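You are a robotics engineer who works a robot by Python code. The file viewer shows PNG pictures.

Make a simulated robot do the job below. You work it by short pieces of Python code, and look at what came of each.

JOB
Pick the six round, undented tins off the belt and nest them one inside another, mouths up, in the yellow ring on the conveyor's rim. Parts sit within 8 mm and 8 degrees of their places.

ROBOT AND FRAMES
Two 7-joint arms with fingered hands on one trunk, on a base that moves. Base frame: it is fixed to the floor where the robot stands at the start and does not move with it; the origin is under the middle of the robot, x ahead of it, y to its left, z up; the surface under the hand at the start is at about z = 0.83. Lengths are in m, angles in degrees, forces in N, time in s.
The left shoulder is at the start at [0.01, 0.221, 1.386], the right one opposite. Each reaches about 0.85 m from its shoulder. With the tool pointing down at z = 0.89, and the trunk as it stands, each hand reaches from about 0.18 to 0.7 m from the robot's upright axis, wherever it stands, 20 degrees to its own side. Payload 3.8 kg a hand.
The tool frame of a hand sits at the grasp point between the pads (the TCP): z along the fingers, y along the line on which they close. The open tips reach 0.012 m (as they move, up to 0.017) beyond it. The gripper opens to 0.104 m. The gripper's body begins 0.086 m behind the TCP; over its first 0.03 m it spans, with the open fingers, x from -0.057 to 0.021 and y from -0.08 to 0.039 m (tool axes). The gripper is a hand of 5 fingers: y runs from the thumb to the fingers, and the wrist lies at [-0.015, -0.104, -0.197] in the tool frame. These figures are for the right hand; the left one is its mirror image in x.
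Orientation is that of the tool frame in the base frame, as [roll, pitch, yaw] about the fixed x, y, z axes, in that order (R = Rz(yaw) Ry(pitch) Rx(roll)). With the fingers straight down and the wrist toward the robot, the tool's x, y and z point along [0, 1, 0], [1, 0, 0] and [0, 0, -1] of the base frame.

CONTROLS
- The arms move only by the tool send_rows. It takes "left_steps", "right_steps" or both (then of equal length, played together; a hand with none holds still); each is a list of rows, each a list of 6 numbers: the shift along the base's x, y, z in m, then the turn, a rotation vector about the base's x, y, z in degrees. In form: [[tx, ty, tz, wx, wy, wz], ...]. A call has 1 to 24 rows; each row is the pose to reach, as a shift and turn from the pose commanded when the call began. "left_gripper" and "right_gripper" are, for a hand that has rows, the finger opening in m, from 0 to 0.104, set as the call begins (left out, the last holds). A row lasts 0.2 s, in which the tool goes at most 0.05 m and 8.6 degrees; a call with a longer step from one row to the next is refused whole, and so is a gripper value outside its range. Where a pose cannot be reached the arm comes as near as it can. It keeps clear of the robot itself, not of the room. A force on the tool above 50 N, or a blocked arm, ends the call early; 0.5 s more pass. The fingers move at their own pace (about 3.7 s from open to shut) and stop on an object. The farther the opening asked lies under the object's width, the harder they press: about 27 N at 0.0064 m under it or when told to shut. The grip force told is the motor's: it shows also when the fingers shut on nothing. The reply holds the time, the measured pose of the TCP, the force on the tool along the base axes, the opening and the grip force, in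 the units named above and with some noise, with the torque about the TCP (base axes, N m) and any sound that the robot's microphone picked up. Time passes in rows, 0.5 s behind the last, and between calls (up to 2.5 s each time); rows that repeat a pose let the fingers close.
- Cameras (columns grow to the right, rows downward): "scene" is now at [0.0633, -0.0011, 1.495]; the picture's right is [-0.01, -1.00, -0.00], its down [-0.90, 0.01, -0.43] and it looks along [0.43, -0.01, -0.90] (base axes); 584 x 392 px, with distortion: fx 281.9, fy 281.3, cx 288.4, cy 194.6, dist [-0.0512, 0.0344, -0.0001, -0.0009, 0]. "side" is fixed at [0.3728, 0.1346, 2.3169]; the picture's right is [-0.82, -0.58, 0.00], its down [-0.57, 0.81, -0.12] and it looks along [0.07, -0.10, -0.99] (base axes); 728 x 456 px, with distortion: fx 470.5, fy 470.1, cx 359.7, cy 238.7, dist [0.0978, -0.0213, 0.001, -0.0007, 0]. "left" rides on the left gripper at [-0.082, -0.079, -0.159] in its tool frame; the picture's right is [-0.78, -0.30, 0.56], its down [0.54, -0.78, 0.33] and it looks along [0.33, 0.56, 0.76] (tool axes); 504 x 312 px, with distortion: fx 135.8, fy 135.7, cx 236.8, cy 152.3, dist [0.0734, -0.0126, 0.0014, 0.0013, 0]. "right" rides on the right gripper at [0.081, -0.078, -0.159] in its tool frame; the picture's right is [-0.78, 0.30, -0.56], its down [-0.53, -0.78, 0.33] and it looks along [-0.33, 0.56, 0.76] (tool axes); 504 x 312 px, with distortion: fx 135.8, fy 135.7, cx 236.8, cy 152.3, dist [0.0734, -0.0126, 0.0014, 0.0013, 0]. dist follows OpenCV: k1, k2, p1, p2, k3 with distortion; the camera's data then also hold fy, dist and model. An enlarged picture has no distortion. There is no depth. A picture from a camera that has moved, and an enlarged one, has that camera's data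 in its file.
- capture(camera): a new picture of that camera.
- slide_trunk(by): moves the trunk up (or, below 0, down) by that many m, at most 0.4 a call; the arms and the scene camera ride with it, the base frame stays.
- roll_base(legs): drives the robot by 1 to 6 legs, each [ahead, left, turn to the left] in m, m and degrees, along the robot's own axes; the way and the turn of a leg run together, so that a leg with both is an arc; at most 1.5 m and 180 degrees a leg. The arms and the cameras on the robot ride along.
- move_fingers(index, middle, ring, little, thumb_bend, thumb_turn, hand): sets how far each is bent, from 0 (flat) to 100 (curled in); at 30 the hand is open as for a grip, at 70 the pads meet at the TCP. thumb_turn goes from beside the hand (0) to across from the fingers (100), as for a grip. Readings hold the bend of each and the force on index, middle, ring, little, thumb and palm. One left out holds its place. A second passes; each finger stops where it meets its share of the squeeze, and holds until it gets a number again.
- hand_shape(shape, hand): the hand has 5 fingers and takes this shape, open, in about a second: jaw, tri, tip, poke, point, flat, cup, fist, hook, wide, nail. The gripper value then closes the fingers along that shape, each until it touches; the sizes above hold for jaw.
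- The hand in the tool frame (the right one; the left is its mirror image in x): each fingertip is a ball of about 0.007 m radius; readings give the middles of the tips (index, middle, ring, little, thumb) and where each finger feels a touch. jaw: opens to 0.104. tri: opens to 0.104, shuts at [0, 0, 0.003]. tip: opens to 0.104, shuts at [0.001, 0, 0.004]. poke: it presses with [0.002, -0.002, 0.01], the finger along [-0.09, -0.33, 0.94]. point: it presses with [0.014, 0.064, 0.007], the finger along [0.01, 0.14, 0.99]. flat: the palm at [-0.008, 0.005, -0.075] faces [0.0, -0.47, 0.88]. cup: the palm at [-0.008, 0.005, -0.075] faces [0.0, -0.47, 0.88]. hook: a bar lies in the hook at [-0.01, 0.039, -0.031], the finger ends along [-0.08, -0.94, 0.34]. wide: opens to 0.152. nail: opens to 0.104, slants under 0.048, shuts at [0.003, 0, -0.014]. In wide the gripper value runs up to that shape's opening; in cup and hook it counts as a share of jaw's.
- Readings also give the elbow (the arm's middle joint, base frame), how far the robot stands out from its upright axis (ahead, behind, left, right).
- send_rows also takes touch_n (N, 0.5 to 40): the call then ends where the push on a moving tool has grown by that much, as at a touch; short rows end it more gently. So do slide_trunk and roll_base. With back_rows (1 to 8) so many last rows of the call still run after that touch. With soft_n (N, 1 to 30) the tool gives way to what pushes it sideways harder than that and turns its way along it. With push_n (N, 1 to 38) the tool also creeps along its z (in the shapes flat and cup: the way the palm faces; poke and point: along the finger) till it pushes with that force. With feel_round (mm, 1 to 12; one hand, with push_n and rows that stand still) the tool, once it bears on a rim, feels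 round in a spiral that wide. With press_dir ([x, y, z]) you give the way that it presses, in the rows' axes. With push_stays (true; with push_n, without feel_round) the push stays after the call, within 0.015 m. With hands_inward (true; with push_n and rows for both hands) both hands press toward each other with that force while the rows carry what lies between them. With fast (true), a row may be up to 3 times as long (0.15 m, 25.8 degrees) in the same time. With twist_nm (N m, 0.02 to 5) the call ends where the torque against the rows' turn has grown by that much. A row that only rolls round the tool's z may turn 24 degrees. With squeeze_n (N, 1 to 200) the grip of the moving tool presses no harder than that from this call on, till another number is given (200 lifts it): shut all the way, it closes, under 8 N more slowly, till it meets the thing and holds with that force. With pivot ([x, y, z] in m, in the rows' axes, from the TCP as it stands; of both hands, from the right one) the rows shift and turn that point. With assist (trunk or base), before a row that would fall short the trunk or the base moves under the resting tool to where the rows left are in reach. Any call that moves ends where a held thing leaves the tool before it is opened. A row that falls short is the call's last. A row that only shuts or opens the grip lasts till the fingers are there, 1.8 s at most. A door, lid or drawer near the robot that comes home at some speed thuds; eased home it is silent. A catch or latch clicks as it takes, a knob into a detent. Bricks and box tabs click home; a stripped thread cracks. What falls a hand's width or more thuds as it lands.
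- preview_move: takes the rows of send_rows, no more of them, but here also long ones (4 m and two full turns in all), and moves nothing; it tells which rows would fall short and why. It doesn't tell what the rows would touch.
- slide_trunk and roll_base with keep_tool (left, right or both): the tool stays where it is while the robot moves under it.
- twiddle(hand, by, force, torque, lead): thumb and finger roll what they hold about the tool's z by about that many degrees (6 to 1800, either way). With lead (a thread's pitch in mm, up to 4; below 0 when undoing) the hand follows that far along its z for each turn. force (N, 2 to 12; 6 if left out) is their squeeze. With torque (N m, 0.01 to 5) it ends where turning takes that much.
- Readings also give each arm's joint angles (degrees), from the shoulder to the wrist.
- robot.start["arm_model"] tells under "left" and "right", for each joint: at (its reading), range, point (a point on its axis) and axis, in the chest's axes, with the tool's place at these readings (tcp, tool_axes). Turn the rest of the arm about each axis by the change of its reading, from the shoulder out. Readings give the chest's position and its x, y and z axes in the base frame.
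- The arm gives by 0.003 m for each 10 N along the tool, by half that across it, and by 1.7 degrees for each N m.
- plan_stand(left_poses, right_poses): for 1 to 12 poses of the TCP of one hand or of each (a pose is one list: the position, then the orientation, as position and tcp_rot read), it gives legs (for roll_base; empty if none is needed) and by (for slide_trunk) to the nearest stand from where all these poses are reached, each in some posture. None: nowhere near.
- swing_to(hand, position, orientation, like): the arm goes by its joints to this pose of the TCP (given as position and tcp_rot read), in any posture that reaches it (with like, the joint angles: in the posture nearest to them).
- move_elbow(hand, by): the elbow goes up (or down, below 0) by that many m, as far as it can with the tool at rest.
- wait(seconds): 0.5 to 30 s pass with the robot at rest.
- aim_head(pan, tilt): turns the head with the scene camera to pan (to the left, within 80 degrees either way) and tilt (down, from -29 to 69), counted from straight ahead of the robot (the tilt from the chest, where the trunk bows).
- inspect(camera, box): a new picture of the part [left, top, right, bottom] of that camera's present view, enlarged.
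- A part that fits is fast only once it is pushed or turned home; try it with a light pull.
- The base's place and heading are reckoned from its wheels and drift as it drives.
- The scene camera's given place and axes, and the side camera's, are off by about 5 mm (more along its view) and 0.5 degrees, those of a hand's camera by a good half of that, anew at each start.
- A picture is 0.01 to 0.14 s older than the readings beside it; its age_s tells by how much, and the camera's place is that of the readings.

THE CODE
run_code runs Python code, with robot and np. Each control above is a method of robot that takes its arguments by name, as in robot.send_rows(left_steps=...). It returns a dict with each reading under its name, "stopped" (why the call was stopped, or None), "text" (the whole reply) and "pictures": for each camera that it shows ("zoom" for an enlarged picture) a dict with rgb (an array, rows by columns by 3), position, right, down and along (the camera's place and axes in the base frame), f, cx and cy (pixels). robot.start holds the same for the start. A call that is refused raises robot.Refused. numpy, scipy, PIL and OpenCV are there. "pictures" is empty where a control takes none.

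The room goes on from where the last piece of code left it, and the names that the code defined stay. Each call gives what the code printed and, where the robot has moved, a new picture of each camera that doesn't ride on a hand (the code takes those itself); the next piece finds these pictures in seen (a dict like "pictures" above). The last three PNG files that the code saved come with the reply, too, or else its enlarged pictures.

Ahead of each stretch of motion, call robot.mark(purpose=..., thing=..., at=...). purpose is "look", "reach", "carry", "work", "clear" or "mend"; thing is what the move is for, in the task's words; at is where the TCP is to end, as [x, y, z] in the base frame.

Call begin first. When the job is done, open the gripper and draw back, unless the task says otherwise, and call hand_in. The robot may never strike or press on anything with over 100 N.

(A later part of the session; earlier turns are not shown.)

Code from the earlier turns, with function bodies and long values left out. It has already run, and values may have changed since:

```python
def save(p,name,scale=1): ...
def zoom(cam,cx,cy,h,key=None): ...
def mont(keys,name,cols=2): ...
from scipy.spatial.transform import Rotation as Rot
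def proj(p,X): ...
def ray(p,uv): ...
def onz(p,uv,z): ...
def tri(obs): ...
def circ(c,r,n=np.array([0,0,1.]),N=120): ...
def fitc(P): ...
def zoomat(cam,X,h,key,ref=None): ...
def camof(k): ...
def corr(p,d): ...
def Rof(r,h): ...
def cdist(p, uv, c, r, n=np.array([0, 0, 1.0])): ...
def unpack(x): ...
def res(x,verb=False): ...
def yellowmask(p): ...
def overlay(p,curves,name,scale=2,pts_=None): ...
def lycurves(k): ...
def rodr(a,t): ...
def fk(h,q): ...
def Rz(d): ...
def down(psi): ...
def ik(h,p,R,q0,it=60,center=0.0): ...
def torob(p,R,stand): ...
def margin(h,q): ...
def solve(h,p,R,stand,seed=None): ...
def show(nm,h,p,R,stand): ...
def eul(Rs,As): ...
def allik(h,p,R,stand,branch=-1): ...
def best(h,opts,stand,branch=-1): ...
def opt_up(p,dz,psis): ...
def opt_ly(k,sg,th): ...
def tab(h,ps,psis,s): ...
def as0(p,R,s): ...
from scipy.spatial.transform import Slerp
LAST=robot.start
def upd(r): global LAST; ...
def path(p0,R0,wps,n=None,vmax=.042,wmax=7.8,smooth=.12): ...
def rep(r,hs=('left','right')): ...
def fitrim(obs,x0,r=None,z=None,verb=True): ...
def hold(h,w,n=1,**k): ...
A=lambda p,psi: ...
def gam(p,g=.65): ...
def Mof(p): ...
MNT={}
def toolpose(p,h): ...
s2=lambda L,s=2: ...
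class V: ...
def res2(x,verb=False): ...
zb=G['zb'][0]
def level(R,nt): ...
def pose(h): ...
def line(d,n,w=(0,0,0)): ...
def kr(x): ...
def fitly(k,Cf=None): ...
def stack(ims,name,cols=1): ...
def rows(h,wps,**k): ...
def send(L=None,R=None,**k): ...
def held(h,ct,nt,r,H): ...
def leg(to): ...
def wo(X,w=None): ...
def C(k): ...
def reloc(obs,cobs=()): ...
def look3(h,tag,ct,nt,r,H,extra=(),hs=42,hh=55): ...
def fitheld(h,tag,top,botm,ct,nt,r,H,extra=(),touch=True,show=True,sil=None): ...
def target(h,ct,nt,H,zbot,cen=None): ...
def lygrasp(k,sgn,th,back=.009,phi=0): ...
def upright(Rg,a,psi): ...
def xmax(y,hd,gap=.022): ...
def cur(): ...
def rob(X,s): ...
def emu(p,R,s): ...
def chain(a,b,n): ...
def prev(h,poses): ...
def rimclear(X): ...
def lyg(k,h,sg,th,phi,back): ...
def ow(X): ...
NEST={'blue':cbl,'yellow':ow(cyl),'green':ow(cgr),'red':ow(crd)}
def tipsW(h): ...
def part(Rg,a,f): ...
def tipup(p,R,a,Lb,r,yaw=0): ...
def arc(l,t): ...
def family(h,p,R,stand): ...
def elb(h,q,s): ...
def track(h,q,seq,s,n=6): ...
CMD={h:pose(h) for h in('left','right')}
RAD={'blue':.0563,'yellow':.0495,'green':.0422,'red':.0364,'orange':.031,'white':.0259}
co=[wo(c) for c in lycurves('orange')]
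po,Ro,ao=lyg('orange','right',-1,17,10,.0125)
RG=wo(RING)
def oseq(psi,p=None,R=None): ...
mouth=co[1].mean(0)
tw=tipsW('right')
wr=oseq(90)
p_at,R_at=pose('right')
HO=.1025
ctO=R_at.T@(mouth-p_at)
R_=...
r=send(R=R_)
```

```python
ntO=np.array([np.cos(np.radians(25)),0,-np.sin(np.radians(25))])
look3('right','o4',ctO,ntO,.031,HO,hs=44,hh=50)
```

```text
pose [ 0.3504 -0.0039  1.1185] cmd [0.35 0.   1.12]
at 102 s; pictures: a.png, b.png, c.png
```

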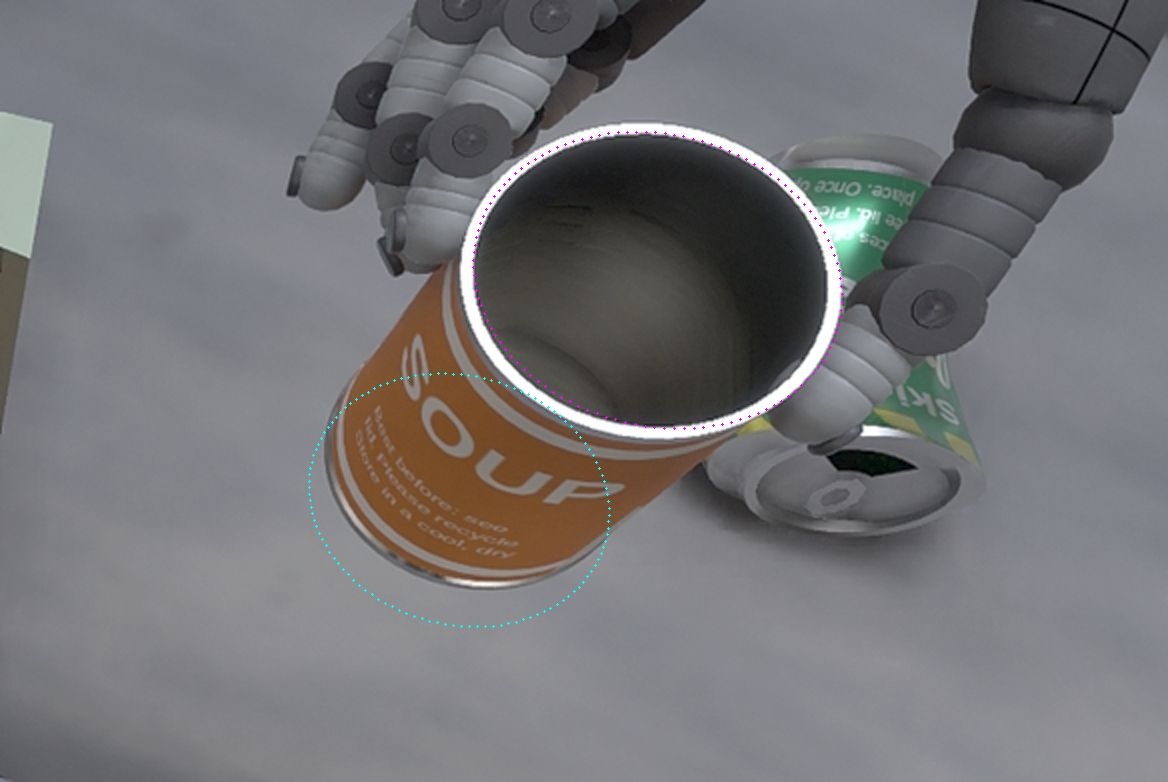

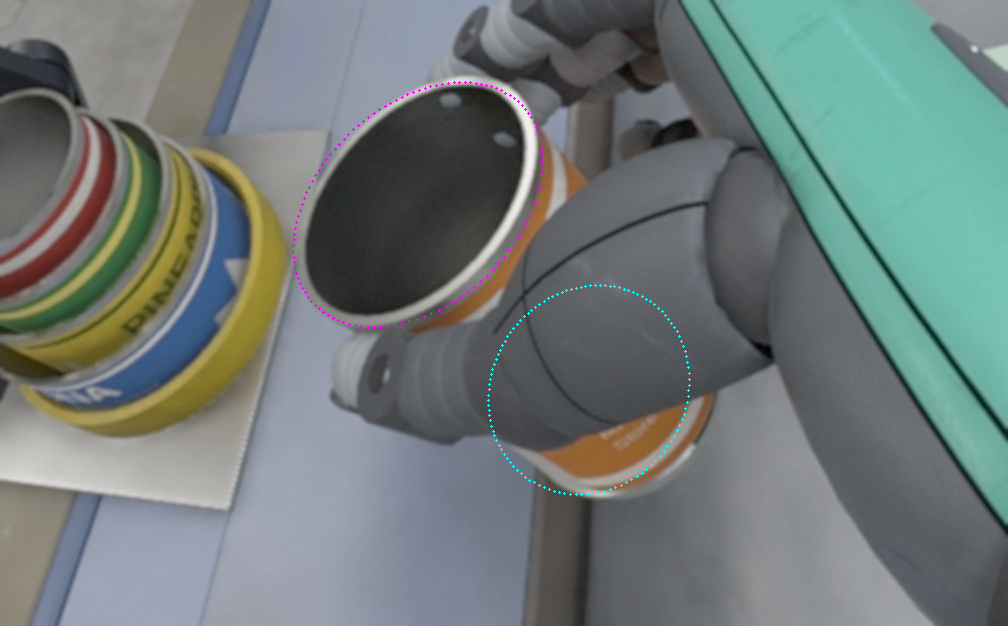

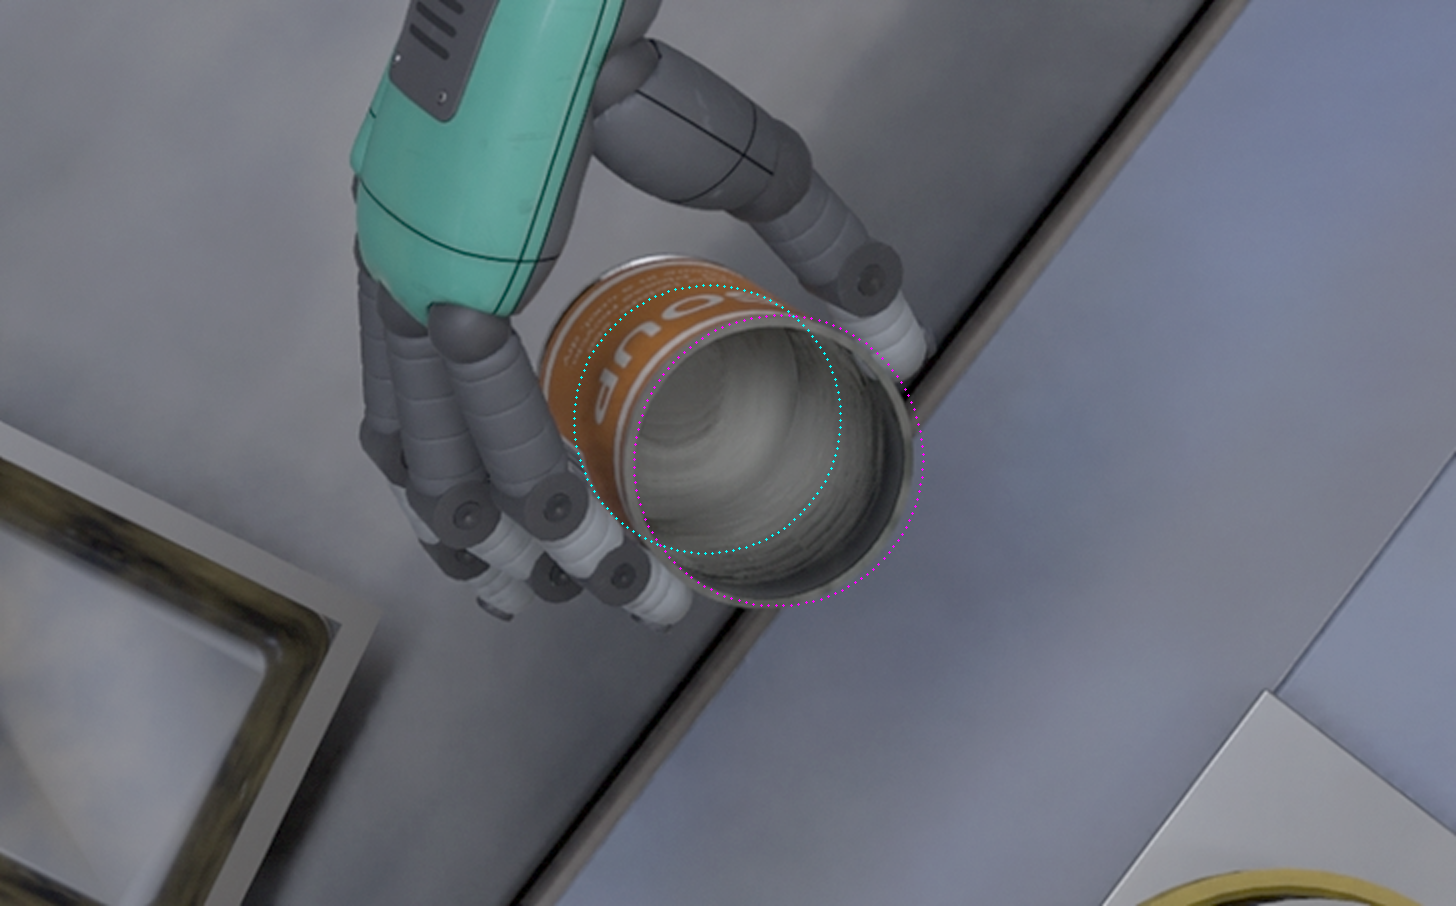

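```python
ctO,ntO=fitheld('right','o4',{'s':[(459,265),(520,162),(640,123),(775,170),(843,295),(790,400),(665,440),(530,392)],'r':[(470,76),(543,150),(500,255),(370,328),(294,245),(350,137)],'d':[(625,462),(770,317),(914,462),(770,608)]},
 {'s':[(323,450),(365,540),(485,590),(570,568)],'r':[(610,499),(690,460),(714,400),(545,478)],'d':[(670,254),(580,292),(540,360)]},ctO,ntO,.031,HO,sil={'s':[(435,280),(365,368),(715,452),(630,517)]},show=False)
NO={k:wo(v) for k,v in NEST.items()}; print(NO,RG)
CEN=(NO['red']*.65+RG*.35)*[1,1,0]
def nestclear(X):
    return [round(min(np.hypot(np.hypot(*(x-c)[:2])-(RAD[k]-.001),max(x[2]-c[2],0)) for k,c in NO.items())-.0085,4) for x in X]
Ru=level(upright(Ro,ao,88),ntO)
def at(Rt,ct,nt,H,zbot): return CEN+[0,0,zbot]-Rt@(ct-nt*H)
for zb_ in(1.01,1.003,.995,.99,.985,.981): print(zb_,nestclear(at(Ru,ctO,ntO,HO,zb_)+np.array(LAST['right_fingertips'])@Ru.T))
ph=at(Ru,ctO,ntO,HO,1.075+.015)
wr=[([.27,.02,1.19],Slerp([0,1],Rot.from_matrix([CMD['right'][1],Ru]))(.8).as_matrix()),(ph+[.02,-.003,.007],Ru),(ph,Ru)]
print(prev('right',wr+[(at(Ru,ctO,ntO,HO,.985),Ru)]))
robot.mark(purpose='carry',thing='orange tin',at=at(Ru,ctO,ntO,HO,.99).tolist())
r=send(R=rows('right',wr,vmax=.024,wmax=4,smooth=.1))
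```

```text
top [3.4580e-01 1.0000e-03 1.1263e+00] bottom [ 0.3728 -0.0103  1.0281] tilt [-15.07   6.33] res [ 3.7  1.2  1.  -0.6  1.8  3.6  2.9  0.7  2.7  2.3  1.7  1.1  5.5  3.9
  3.9  0.3 -1.6  1.5  1.3 -0.9 -0.3  0.1  0.2 -1.6 -4.6  4.1  0.7  1.4
  2.  -0.8  0.5  1.9  0.6  0.3 -0.3  0.1]
tool [ 0.0097  0.0036 -0.0004] [ 0.945 -0.002 -0.326]
{'blue': array([0.15159221, 0.04300246, 1.0155    ]), 'yellow': array([0.15211983, 0.04495557, 1.03416872]), 'green': array([0.15449802, 0.04368526, 1.05397391]), 'red': array([0.15192553, 0.04624807, 1.07501243])} [0.15209986 0.04432841 0.9653    ]
1.01 [np.float64(0.0249), np.float64(0.0066), np.float64(0.0139), np.float64(0.003), np.float64(0.0208)]
1.003 [np.float64(0.0179), np.float64(-0.0004), np.float64(0.0139), np.float64(0.0018), np.float64(0.0138)]
0.995 [np.float64(0.0099), np.float64(-0.0082), np.float64(0.0115), np.float64(-0.0023), np.float64(0.0059)]
0.99 [np.float64(0.0049), np.float64(-0.0083), np.float64(0.0102), np.float64(-0.0023), np.float64(0.001)]
0.985 [np.float64(-0.0001), np.float64(-0.0083), np.float64(0.01), np.float64(-0.0023), np.float64(-0.0036)]
0.981 [np.float64(-0.0041), np.float64(-0.0083), np.float64(0.0084), np.float64(-0.0025), np.float64(-0.0059)]
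every row is in reach
t 105.1 stopped None base [-0.0661, 0.1148, 27.6] chest [-0.096, 0.1019, 1.3842] ["right joints allow a turn about the tool's z of: [210.0, -100.0]"]
right {'position': [0.1563, 0.0401, 1.1801], 'tcp_rot': [-179.8, -71.3, 177.6], 'wrist_force': [-0.4, 0.2, -0.3], 'grip_width': 0.0578, 'gripper_force': 5.2, 'finger forces': [3.2, 2.2, 0.0, 0.1, 5.6, 0.0], 'bend': [44.0, 44.0, 29.0, 44.0, 40.0, 98.0], 'fingertips': [[0.0075, 0.0388, 0.0058], [-0.012, 0.0394, 0.0053], [-0.0283, 0.0608, 0.0], [-0.0398, 0.043, -0.0126], [0.0027, -0.0336, 0.0051]], 'joint angles': [23.3, 92.7, -53.7, 125.5, 156.2, -69.3, -34.0], 'elbow': [0.1926, -0.3224, 1.3831]}
right cmd [0.1547 0.0419 1.1833] touch [[0.0068, 0.0345, 0.0056], [-0.0112, 0.034, 0.0047], None, None, [0.0036, -0.0284, 0.0046]] mean None
at 105 s; pictures: scene, side
```

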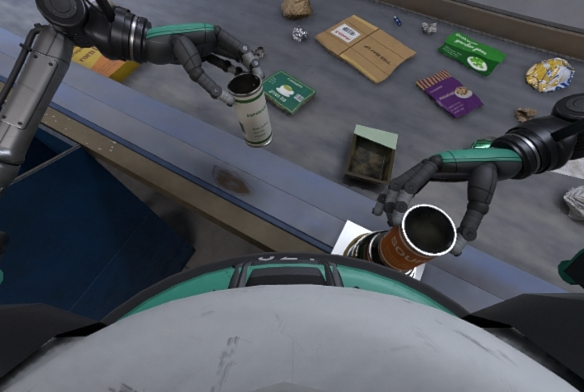

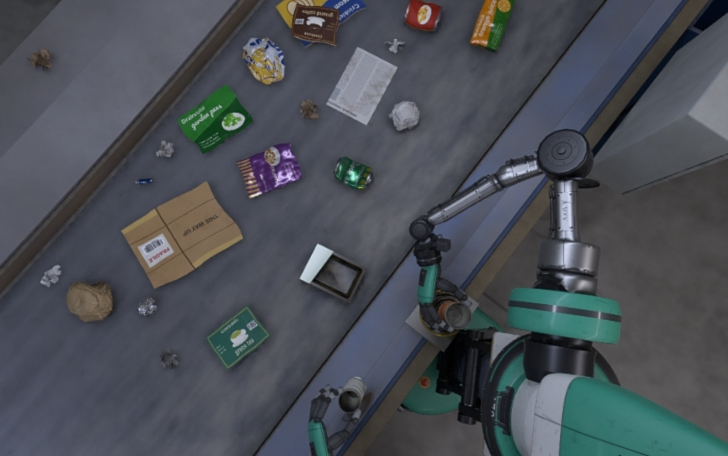

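```python
look3('right','o5',ctO,ntO,.031,HO,[circ(NO['red'],.0364)],hs=56,hh=48)
```

```text
pose [0.1552 0.0397 1.1824] cmd [0.1547 0.0419 1.1833]
at 105 s; pictures: a.png, b.png, c.png
```

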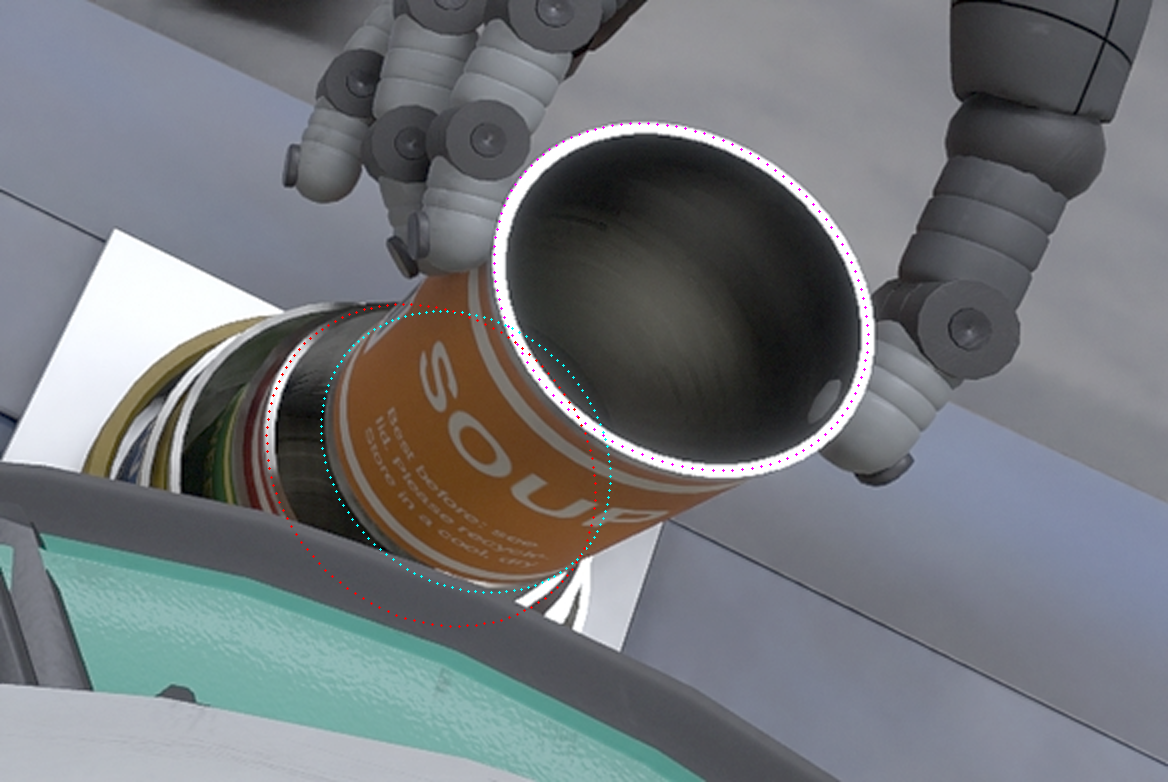

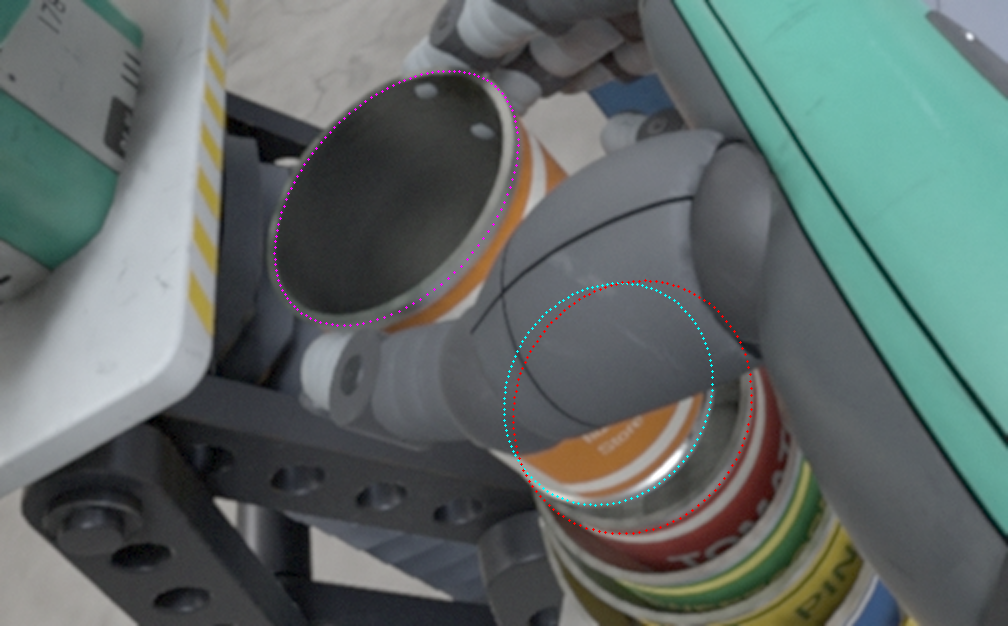

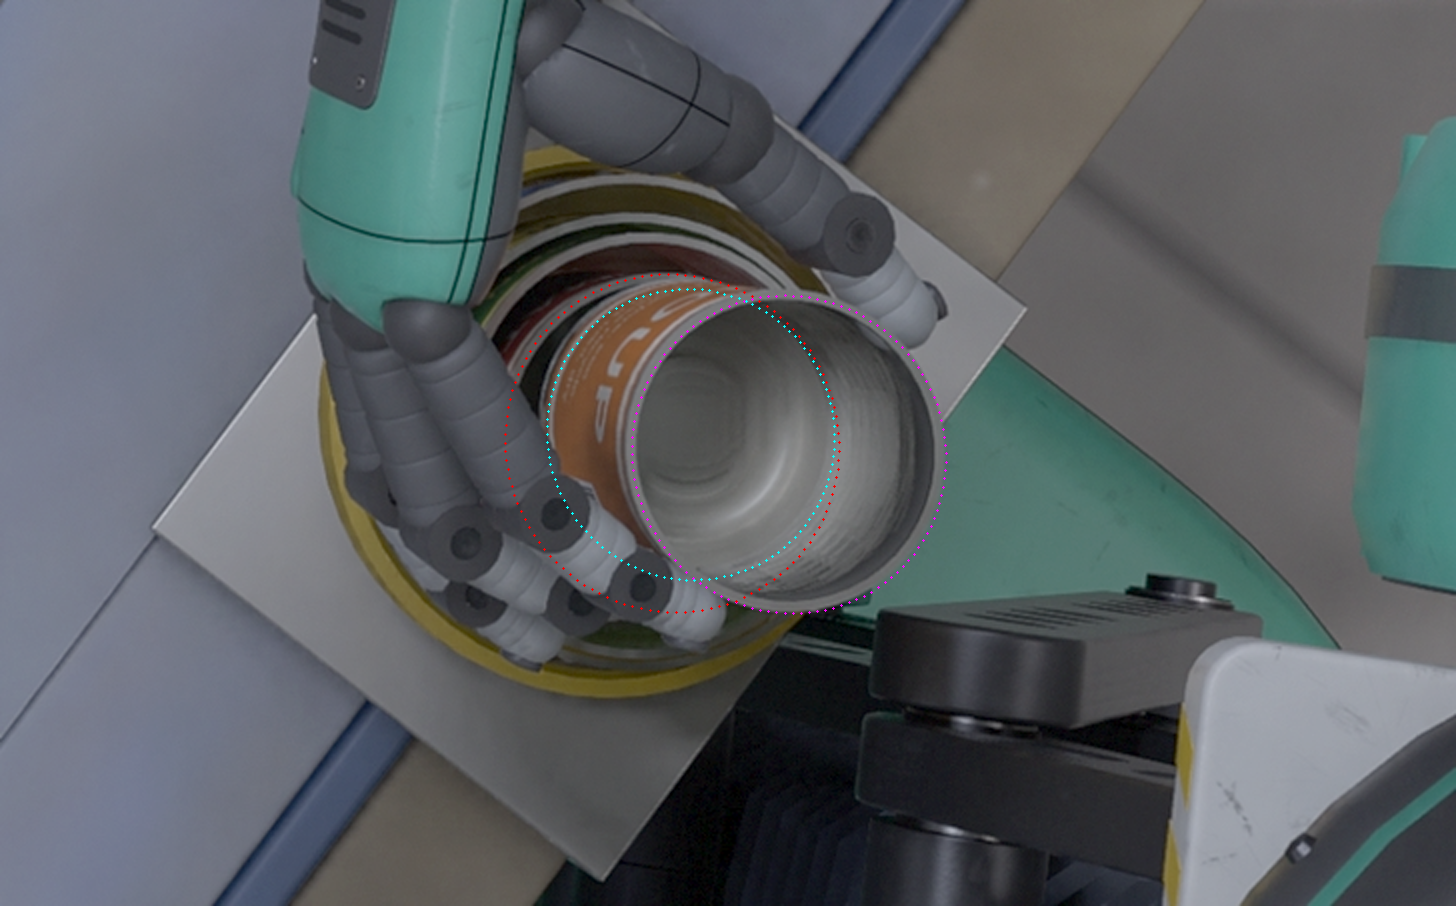

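```python
ctO,ntO=fitheld('right','o5',{'s':[(492,260),(540,155),(645,121),(800,180),(875,335),(830,440),(720,478),(570,418)],'r':[(450,69),(518,150),(475,252),(345,327),(269,240),(325,133)],'d':[(627,452),(785,291),(945,452),(785,612)]},
 {'s':[(326,420),(370,530),(485,590),(560,572),(355,345)],'r':[(595,506),(665,478),(712,400),(535,485)],'d':[(540,415),(575,335),(680,282)]},ctO,ntO,.031,HO,sil={'s':[(410,295),(375,328),(720,492),(600,550)]},show=False)
err=pose('right')[0]-CMD['right'][0]; cen=CEN-.65*err*[1,1,0]; print(err,cen)
rw=rows('right',[target('right',ctO,ntO,HO,1.083,cen),target('right',ctO,ntO,HO,1.007,cen)],vmax=.005,wmax=1.2,smooth=.03); print(len(rw),np.round(rw[-1],4))
r=send(R=rw,touch_n=3)
p0,R0=pose('right'); print('bottom',p0+R0@(ctO-ntO*HO),'top',p0+R0@ctO,nestclear(tipsW('right')))
look3('right','o6',ctO,ntO,.031,HO,[circ(NO['red'],.0364)],hs=50,hh=48)
```

```text
top [0.1527 0.0429 1.1923] bottom [0.1533 0.0428 1.0898] tilt [-0.3   0.04] res [ 3.1  1.6  0.2  1.3  0.8  2.4  3.9  4.3  0.8  1.4  1.9  0.7  2.3  1.1
  3.2  0.9 -1.1  0.9  0.  -0.3  0.8 -0.   0.1 -0.4 -1.7 -0.5  1.2  2.7
  0.8  0.8  0.2  1.   1.6  1.   0.5 -0.6  0.2]
tool [ 0.0103  0.003  -0.0007] [ 0.948 -0.001 -0.318]
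[ 0.00056101 -0.00215059 -0.00086624] [0.15162189 0.04697408 0.        ]
20 [-0.0006  0.0019 -0.0837  0.0717  0.4908 -0.2374]
t 109.3 stopped None base [-0.0661, 0.1148, 27.6] chest [-0.0961, 0.1019, 1.3842] ["right joints allow a turn about the tool's z of: [220.0, -90.0]"]
right {'position': [0.1551, 0.0418, 1.0985], 'tcp_rot': [-179.9, -71.5, 177.8], 'wrist_force': [0.5, 0.6, -0.7], 'grip_width': 0.0578, 'gripper_force': 5.2, 'finger forces': [3.3, 2.3, 0.0, 0.0, 5.5, 0.0], 'bend': [44.0, 44.0, 29.0, 44.0, 40.0, 98.0], 'fingertips': [[0.0075, 0.0388, 0.0058], [-0.012, 0.0394, 0.0053], [-0.0283, 0.0608, 0.0], [-0.0398, 0.043, -0.0126], [0.0027, -0.0336, 0.0051]], 'joint angles': [18.3, 81.7, -57.8, 115.1, 148.2, -68.6, -38.9], 'elbow': [0.2069, -0.3115, 1.3268]}
right cmd [0.1541 0.0438 1.0995] touch [[0.0075, 0.0338, 0.0058], [-0.0125, 0.0344, 0.0055], None, None, [0.0028, -0.0275, 0.0056]] mean None
bottom [0.154379   0.04397691 1.00634066] top [0.15420153 0.04407011 1.10884047] [np.float64(0.0206), np.float64(0.0023), np.float64(0.0134), np.float64(0.0041), np.float64(0.0166)]
pose [0.1567 0.0409 1.0989] cmd [0.1541 0.0438 1.0995]
at 109 s; pictures: scene, side, a.png, b.png, c.png
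```

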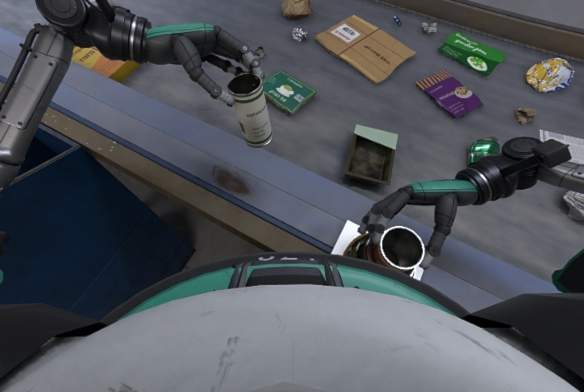

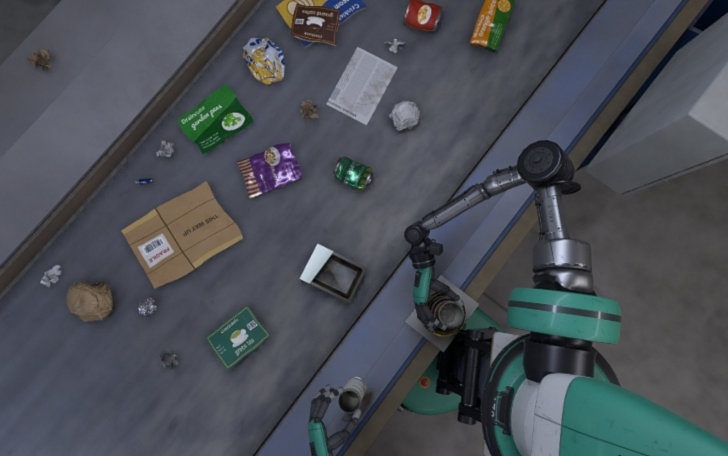

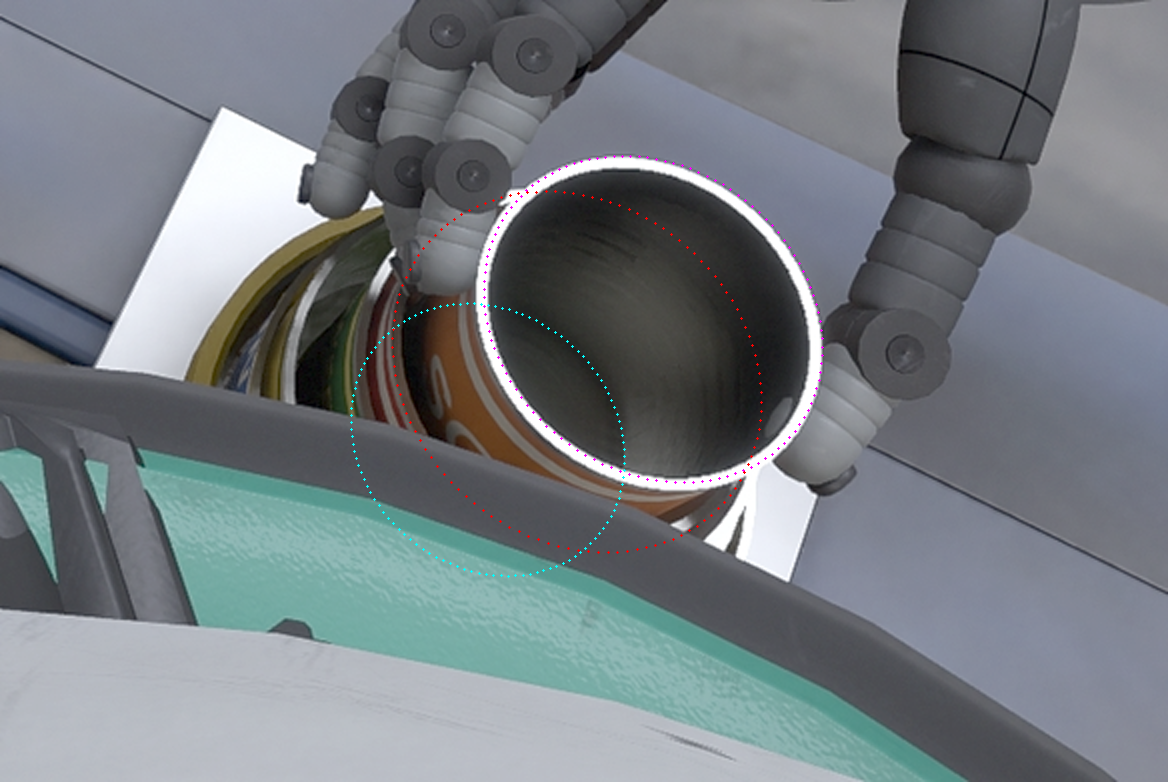

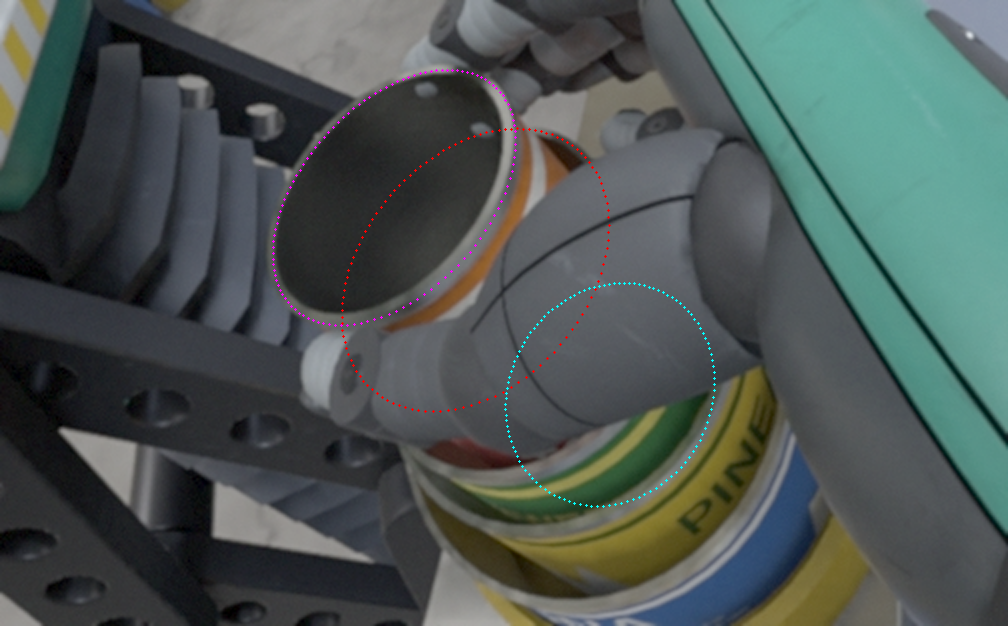

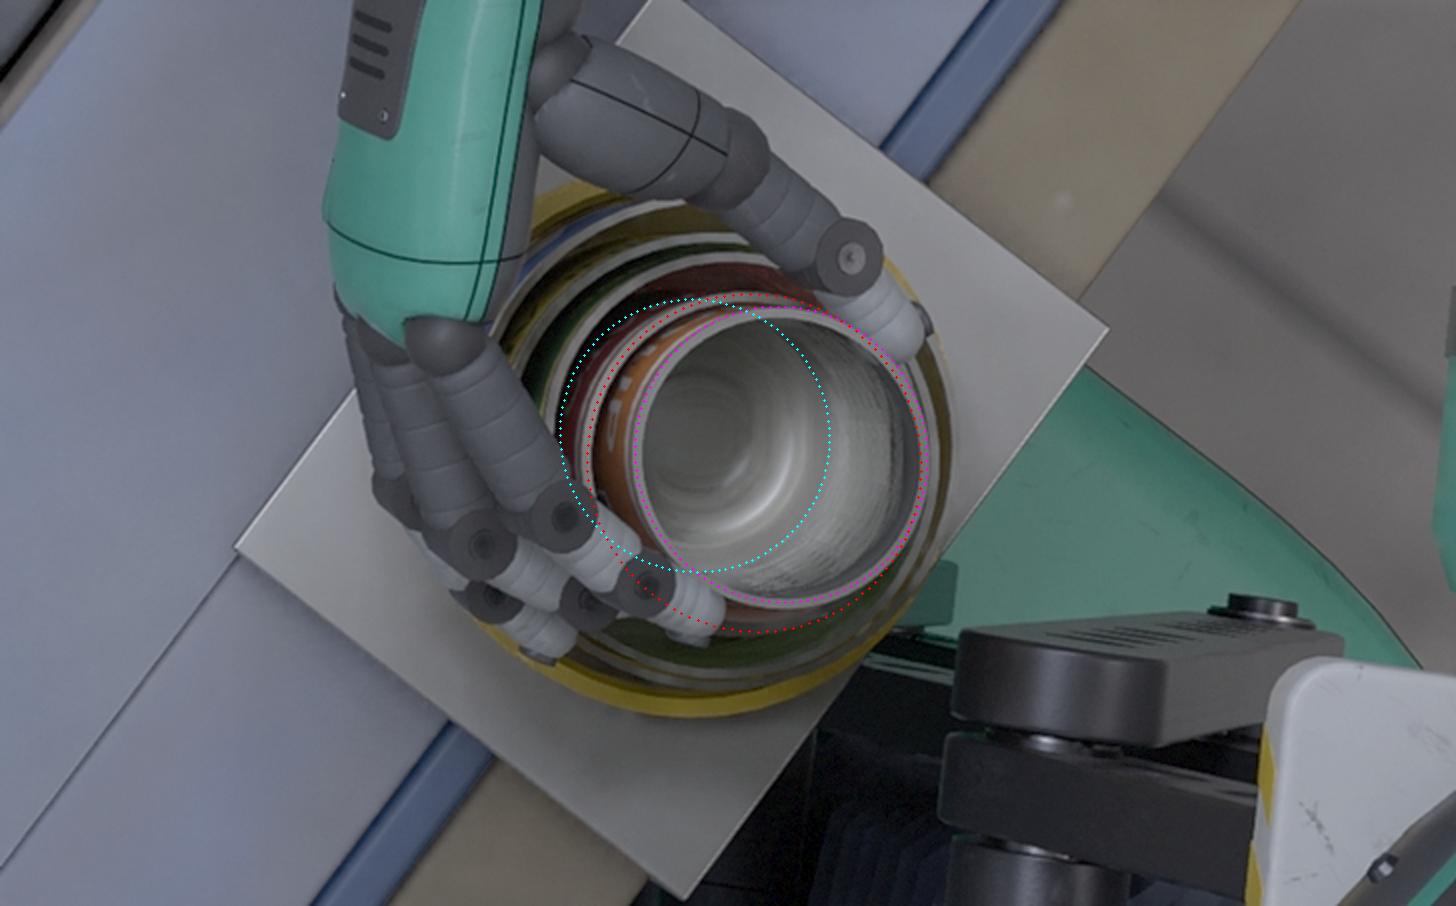

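```python
r=upd(robot.move_fingers(hand='right',middle=28,little=8)); rep(r,['right']); print(r.get('right_touch'))
p0,R0=pose('right'); tw=tipsW('right')
for dz in(0,.008,.012,.015,.017): print(dz,np.array(nestclear(tw-[.0015,-.0012,dz])))
look3('right','o7',ctO,ntO,.031,HO,[circ(NO['red'],.0364)],hs=50,hh=48)
```

```text
t 110.4 stopped None base [-0.0661, 0.1148, 27.6] chest [-0.0962, 0.1019, 1.3842] []
right {'position': [0.1551, 0.0417, 1.0986], 'tcp_rot': [-179.9, -71.4, 177.8], 'wrist_force': [0.2, -0.3, -0.3], 'grip_width': 0.0577, 'gripper_force': 4.6, 'finger forces': [4.4, 0.0, 0.0, 0.1, 4.4, 0.0], 'bend': [43.0, 32.0, 28.0, 45.0, 38.0, 98.0], 'fingertips': [[0.0071, 0.041, 0.0052], [-0.0126, 0.0576, 0.0044], [-0.0281, 0.0625, 0.0], [-0.0418, 0.0412, -0.0118], [0.003, -0.0314, 0.0057]], 'joint angles': [18.3, 81.7, -57.8, 115.1, 148.2, -68.5, -38.9], 'elbow': [0.2069, -0.3115, 1.3268]}
[[0.0068, 0.0351, 0.0061], None, None, None, [0.0031, -0.0253, 0.0049]]
0 [0.0205 0.0126 0.0158 0.0023 0.0166]
0.008 [ 0.0126  0.0099  0.0144 -0.0026  0.0086]
0.012 [ 0.0086  0.0098  0.0129 -0.0027  0.0046]
0.015 [ 0.0056  0.0098  0.0122 -0.0027  0.0016]
0.017 [ 0.0036  0.0098  0.012  -0.0027 -0.0004]
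pose [0.1567 0.0409 1.099 ] cmd [0.1541 0.0438 1.0995]
at 110 s; pictures: scene, side, a.png, b.png, c.png
```

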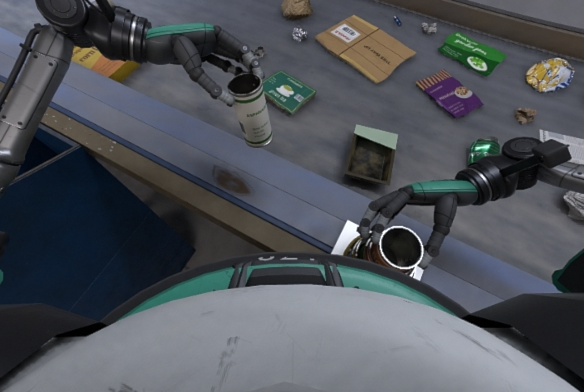

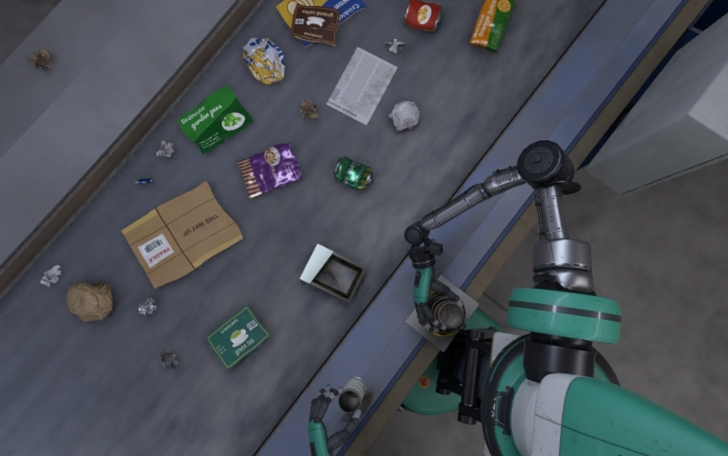

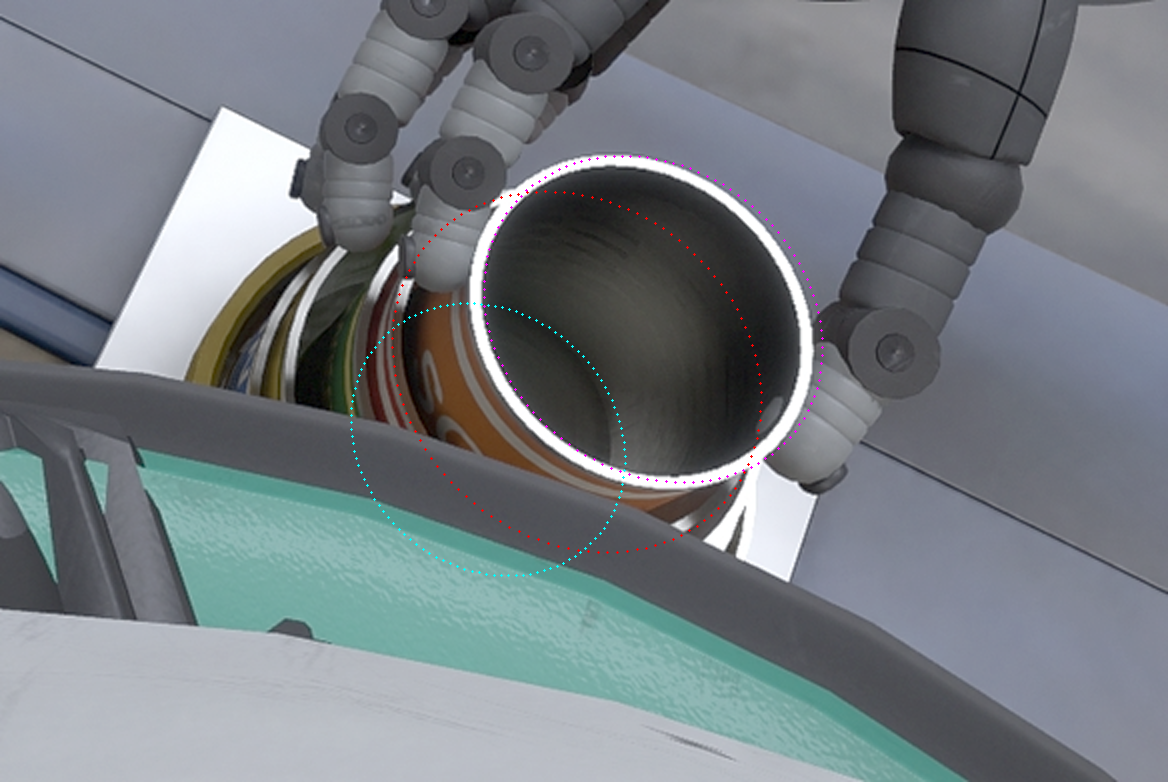

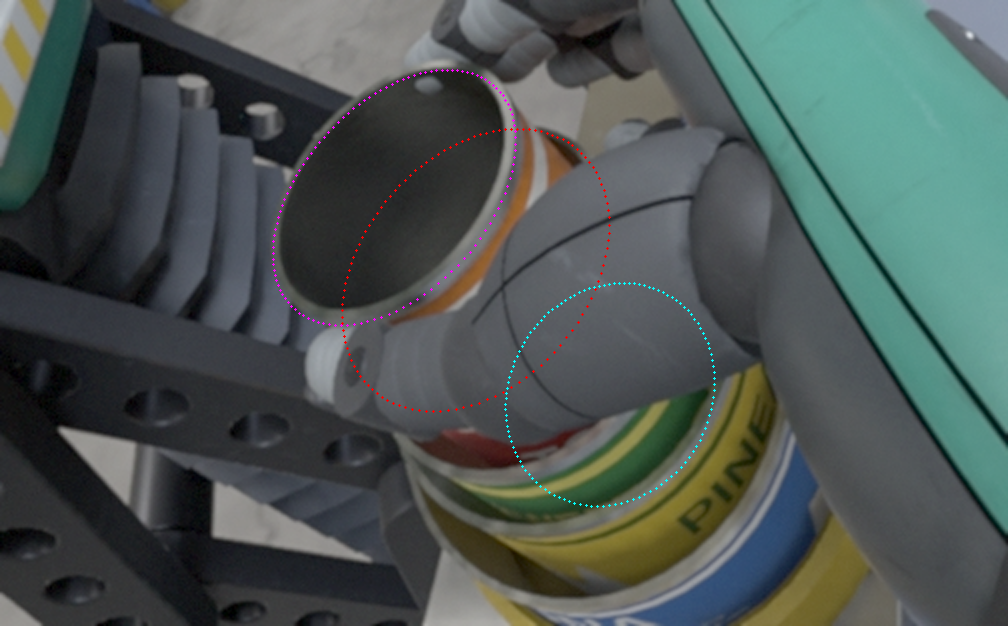

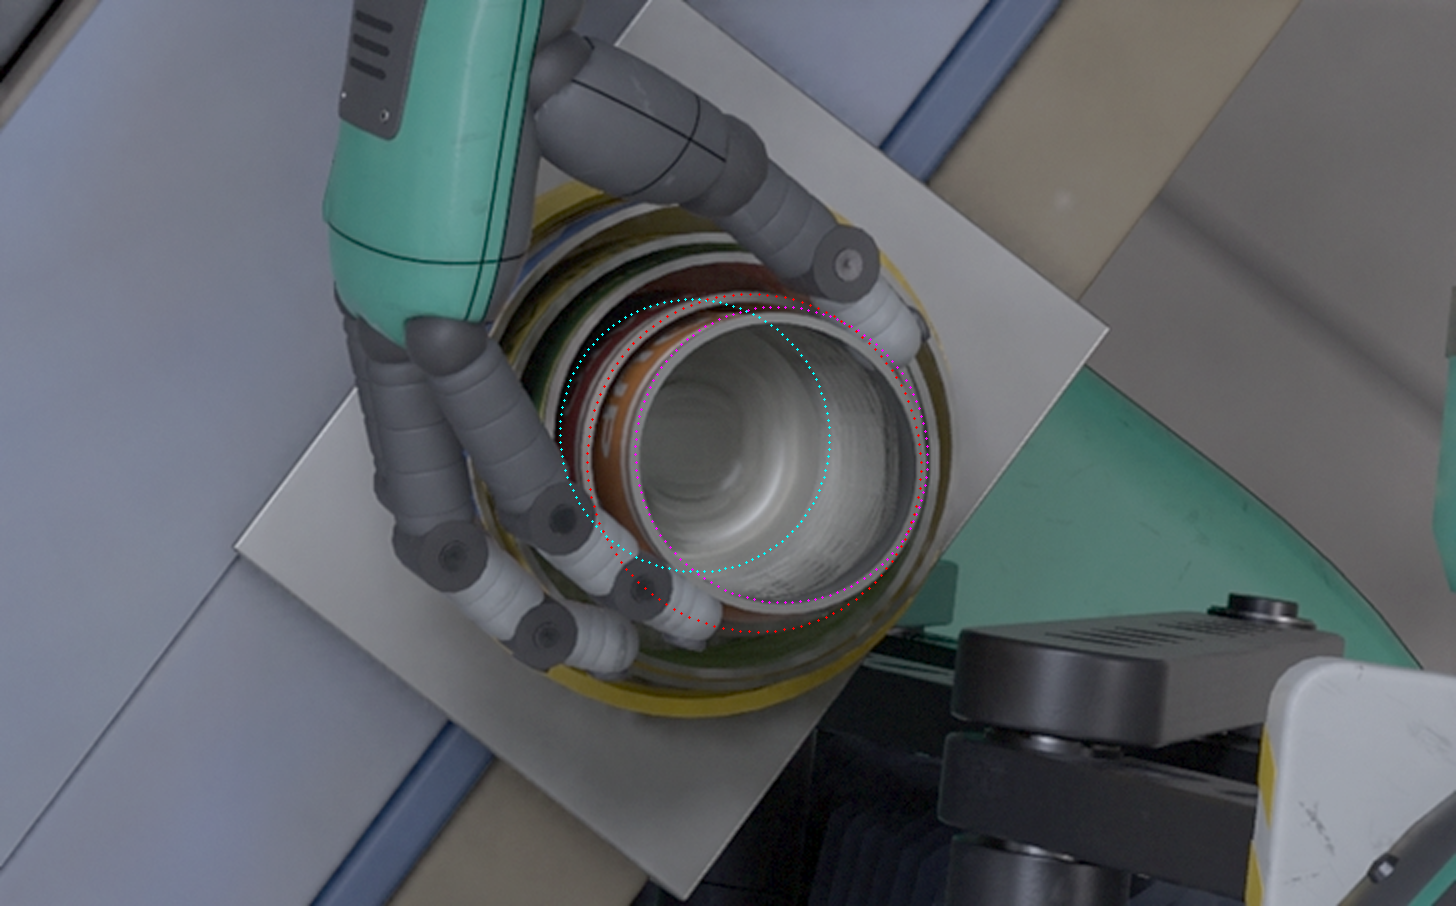

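```python
r=send(R=line([-.0012,0,-.0145],6),touch_n=2.5)
p0,R0=pose('right'); print('bottom',p0+R0@(ctO-ntO*HO),np.array(nestclear(tipsW('right'))))
look3('right','o8',ctO,ntO,.031,HO,[circ(NO['red'],.0364),circ(NO['green'],.0422)],hs=50,hh=48)
```

```text
t 112.0 stopped None base [-0.0661, 0.1148, 27.6] chest [-0.0961, 0.1019, 1.3846] ["right joints allow a turn about the tool's z of: [220.0, -130.0]"]
right {'position': [0.1554, 0.0424, 1.082], 'tcp_rot': [-179.9, -71.5, 177.8], 'wrist_force': [0.6, -0.3, 0.3], 'grip_width': 0.0578, 'gripper_force': 5.0, 'finger forces': [4.4, 0.1, 0.0, 0.1, 4.3, 0.0], 'bend': [43.0, 30.0, 28.0, 43.0, 40.0, 98.0], 'fingertips': [[0.0071, 0.041, 0.0052], [-0.0119, 0.0587, 0.004], [-0.0281, 0.0625, 0.0], [-0.043, 0.0448, -0.0141], [0.0026, -0.032, 0.0051]], 'joint angles': [22.6, 80.0, -64.3, 113.0, 147.8, -67.8, -40.8], 'elbow': [0.2119, -0.3061, 1.32]}
right cmd [0.1529 0.0438 1.085 ] touch [[0.0063, 0.036, 0.0044], None, None, None, [0.0033, -0.0256, 0.004]] mean None
bottom [0.1499146  0.04487056 0.99039797] [ 0.0046  0.0103  0.0113 -0.0002  0.0004]
pose [0.1524 0.0418 1.0829] cmd [0.1529 0.0438 1.085 ]
at 112 s; pictures: scene, side, a.png, b.png, c.png
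```

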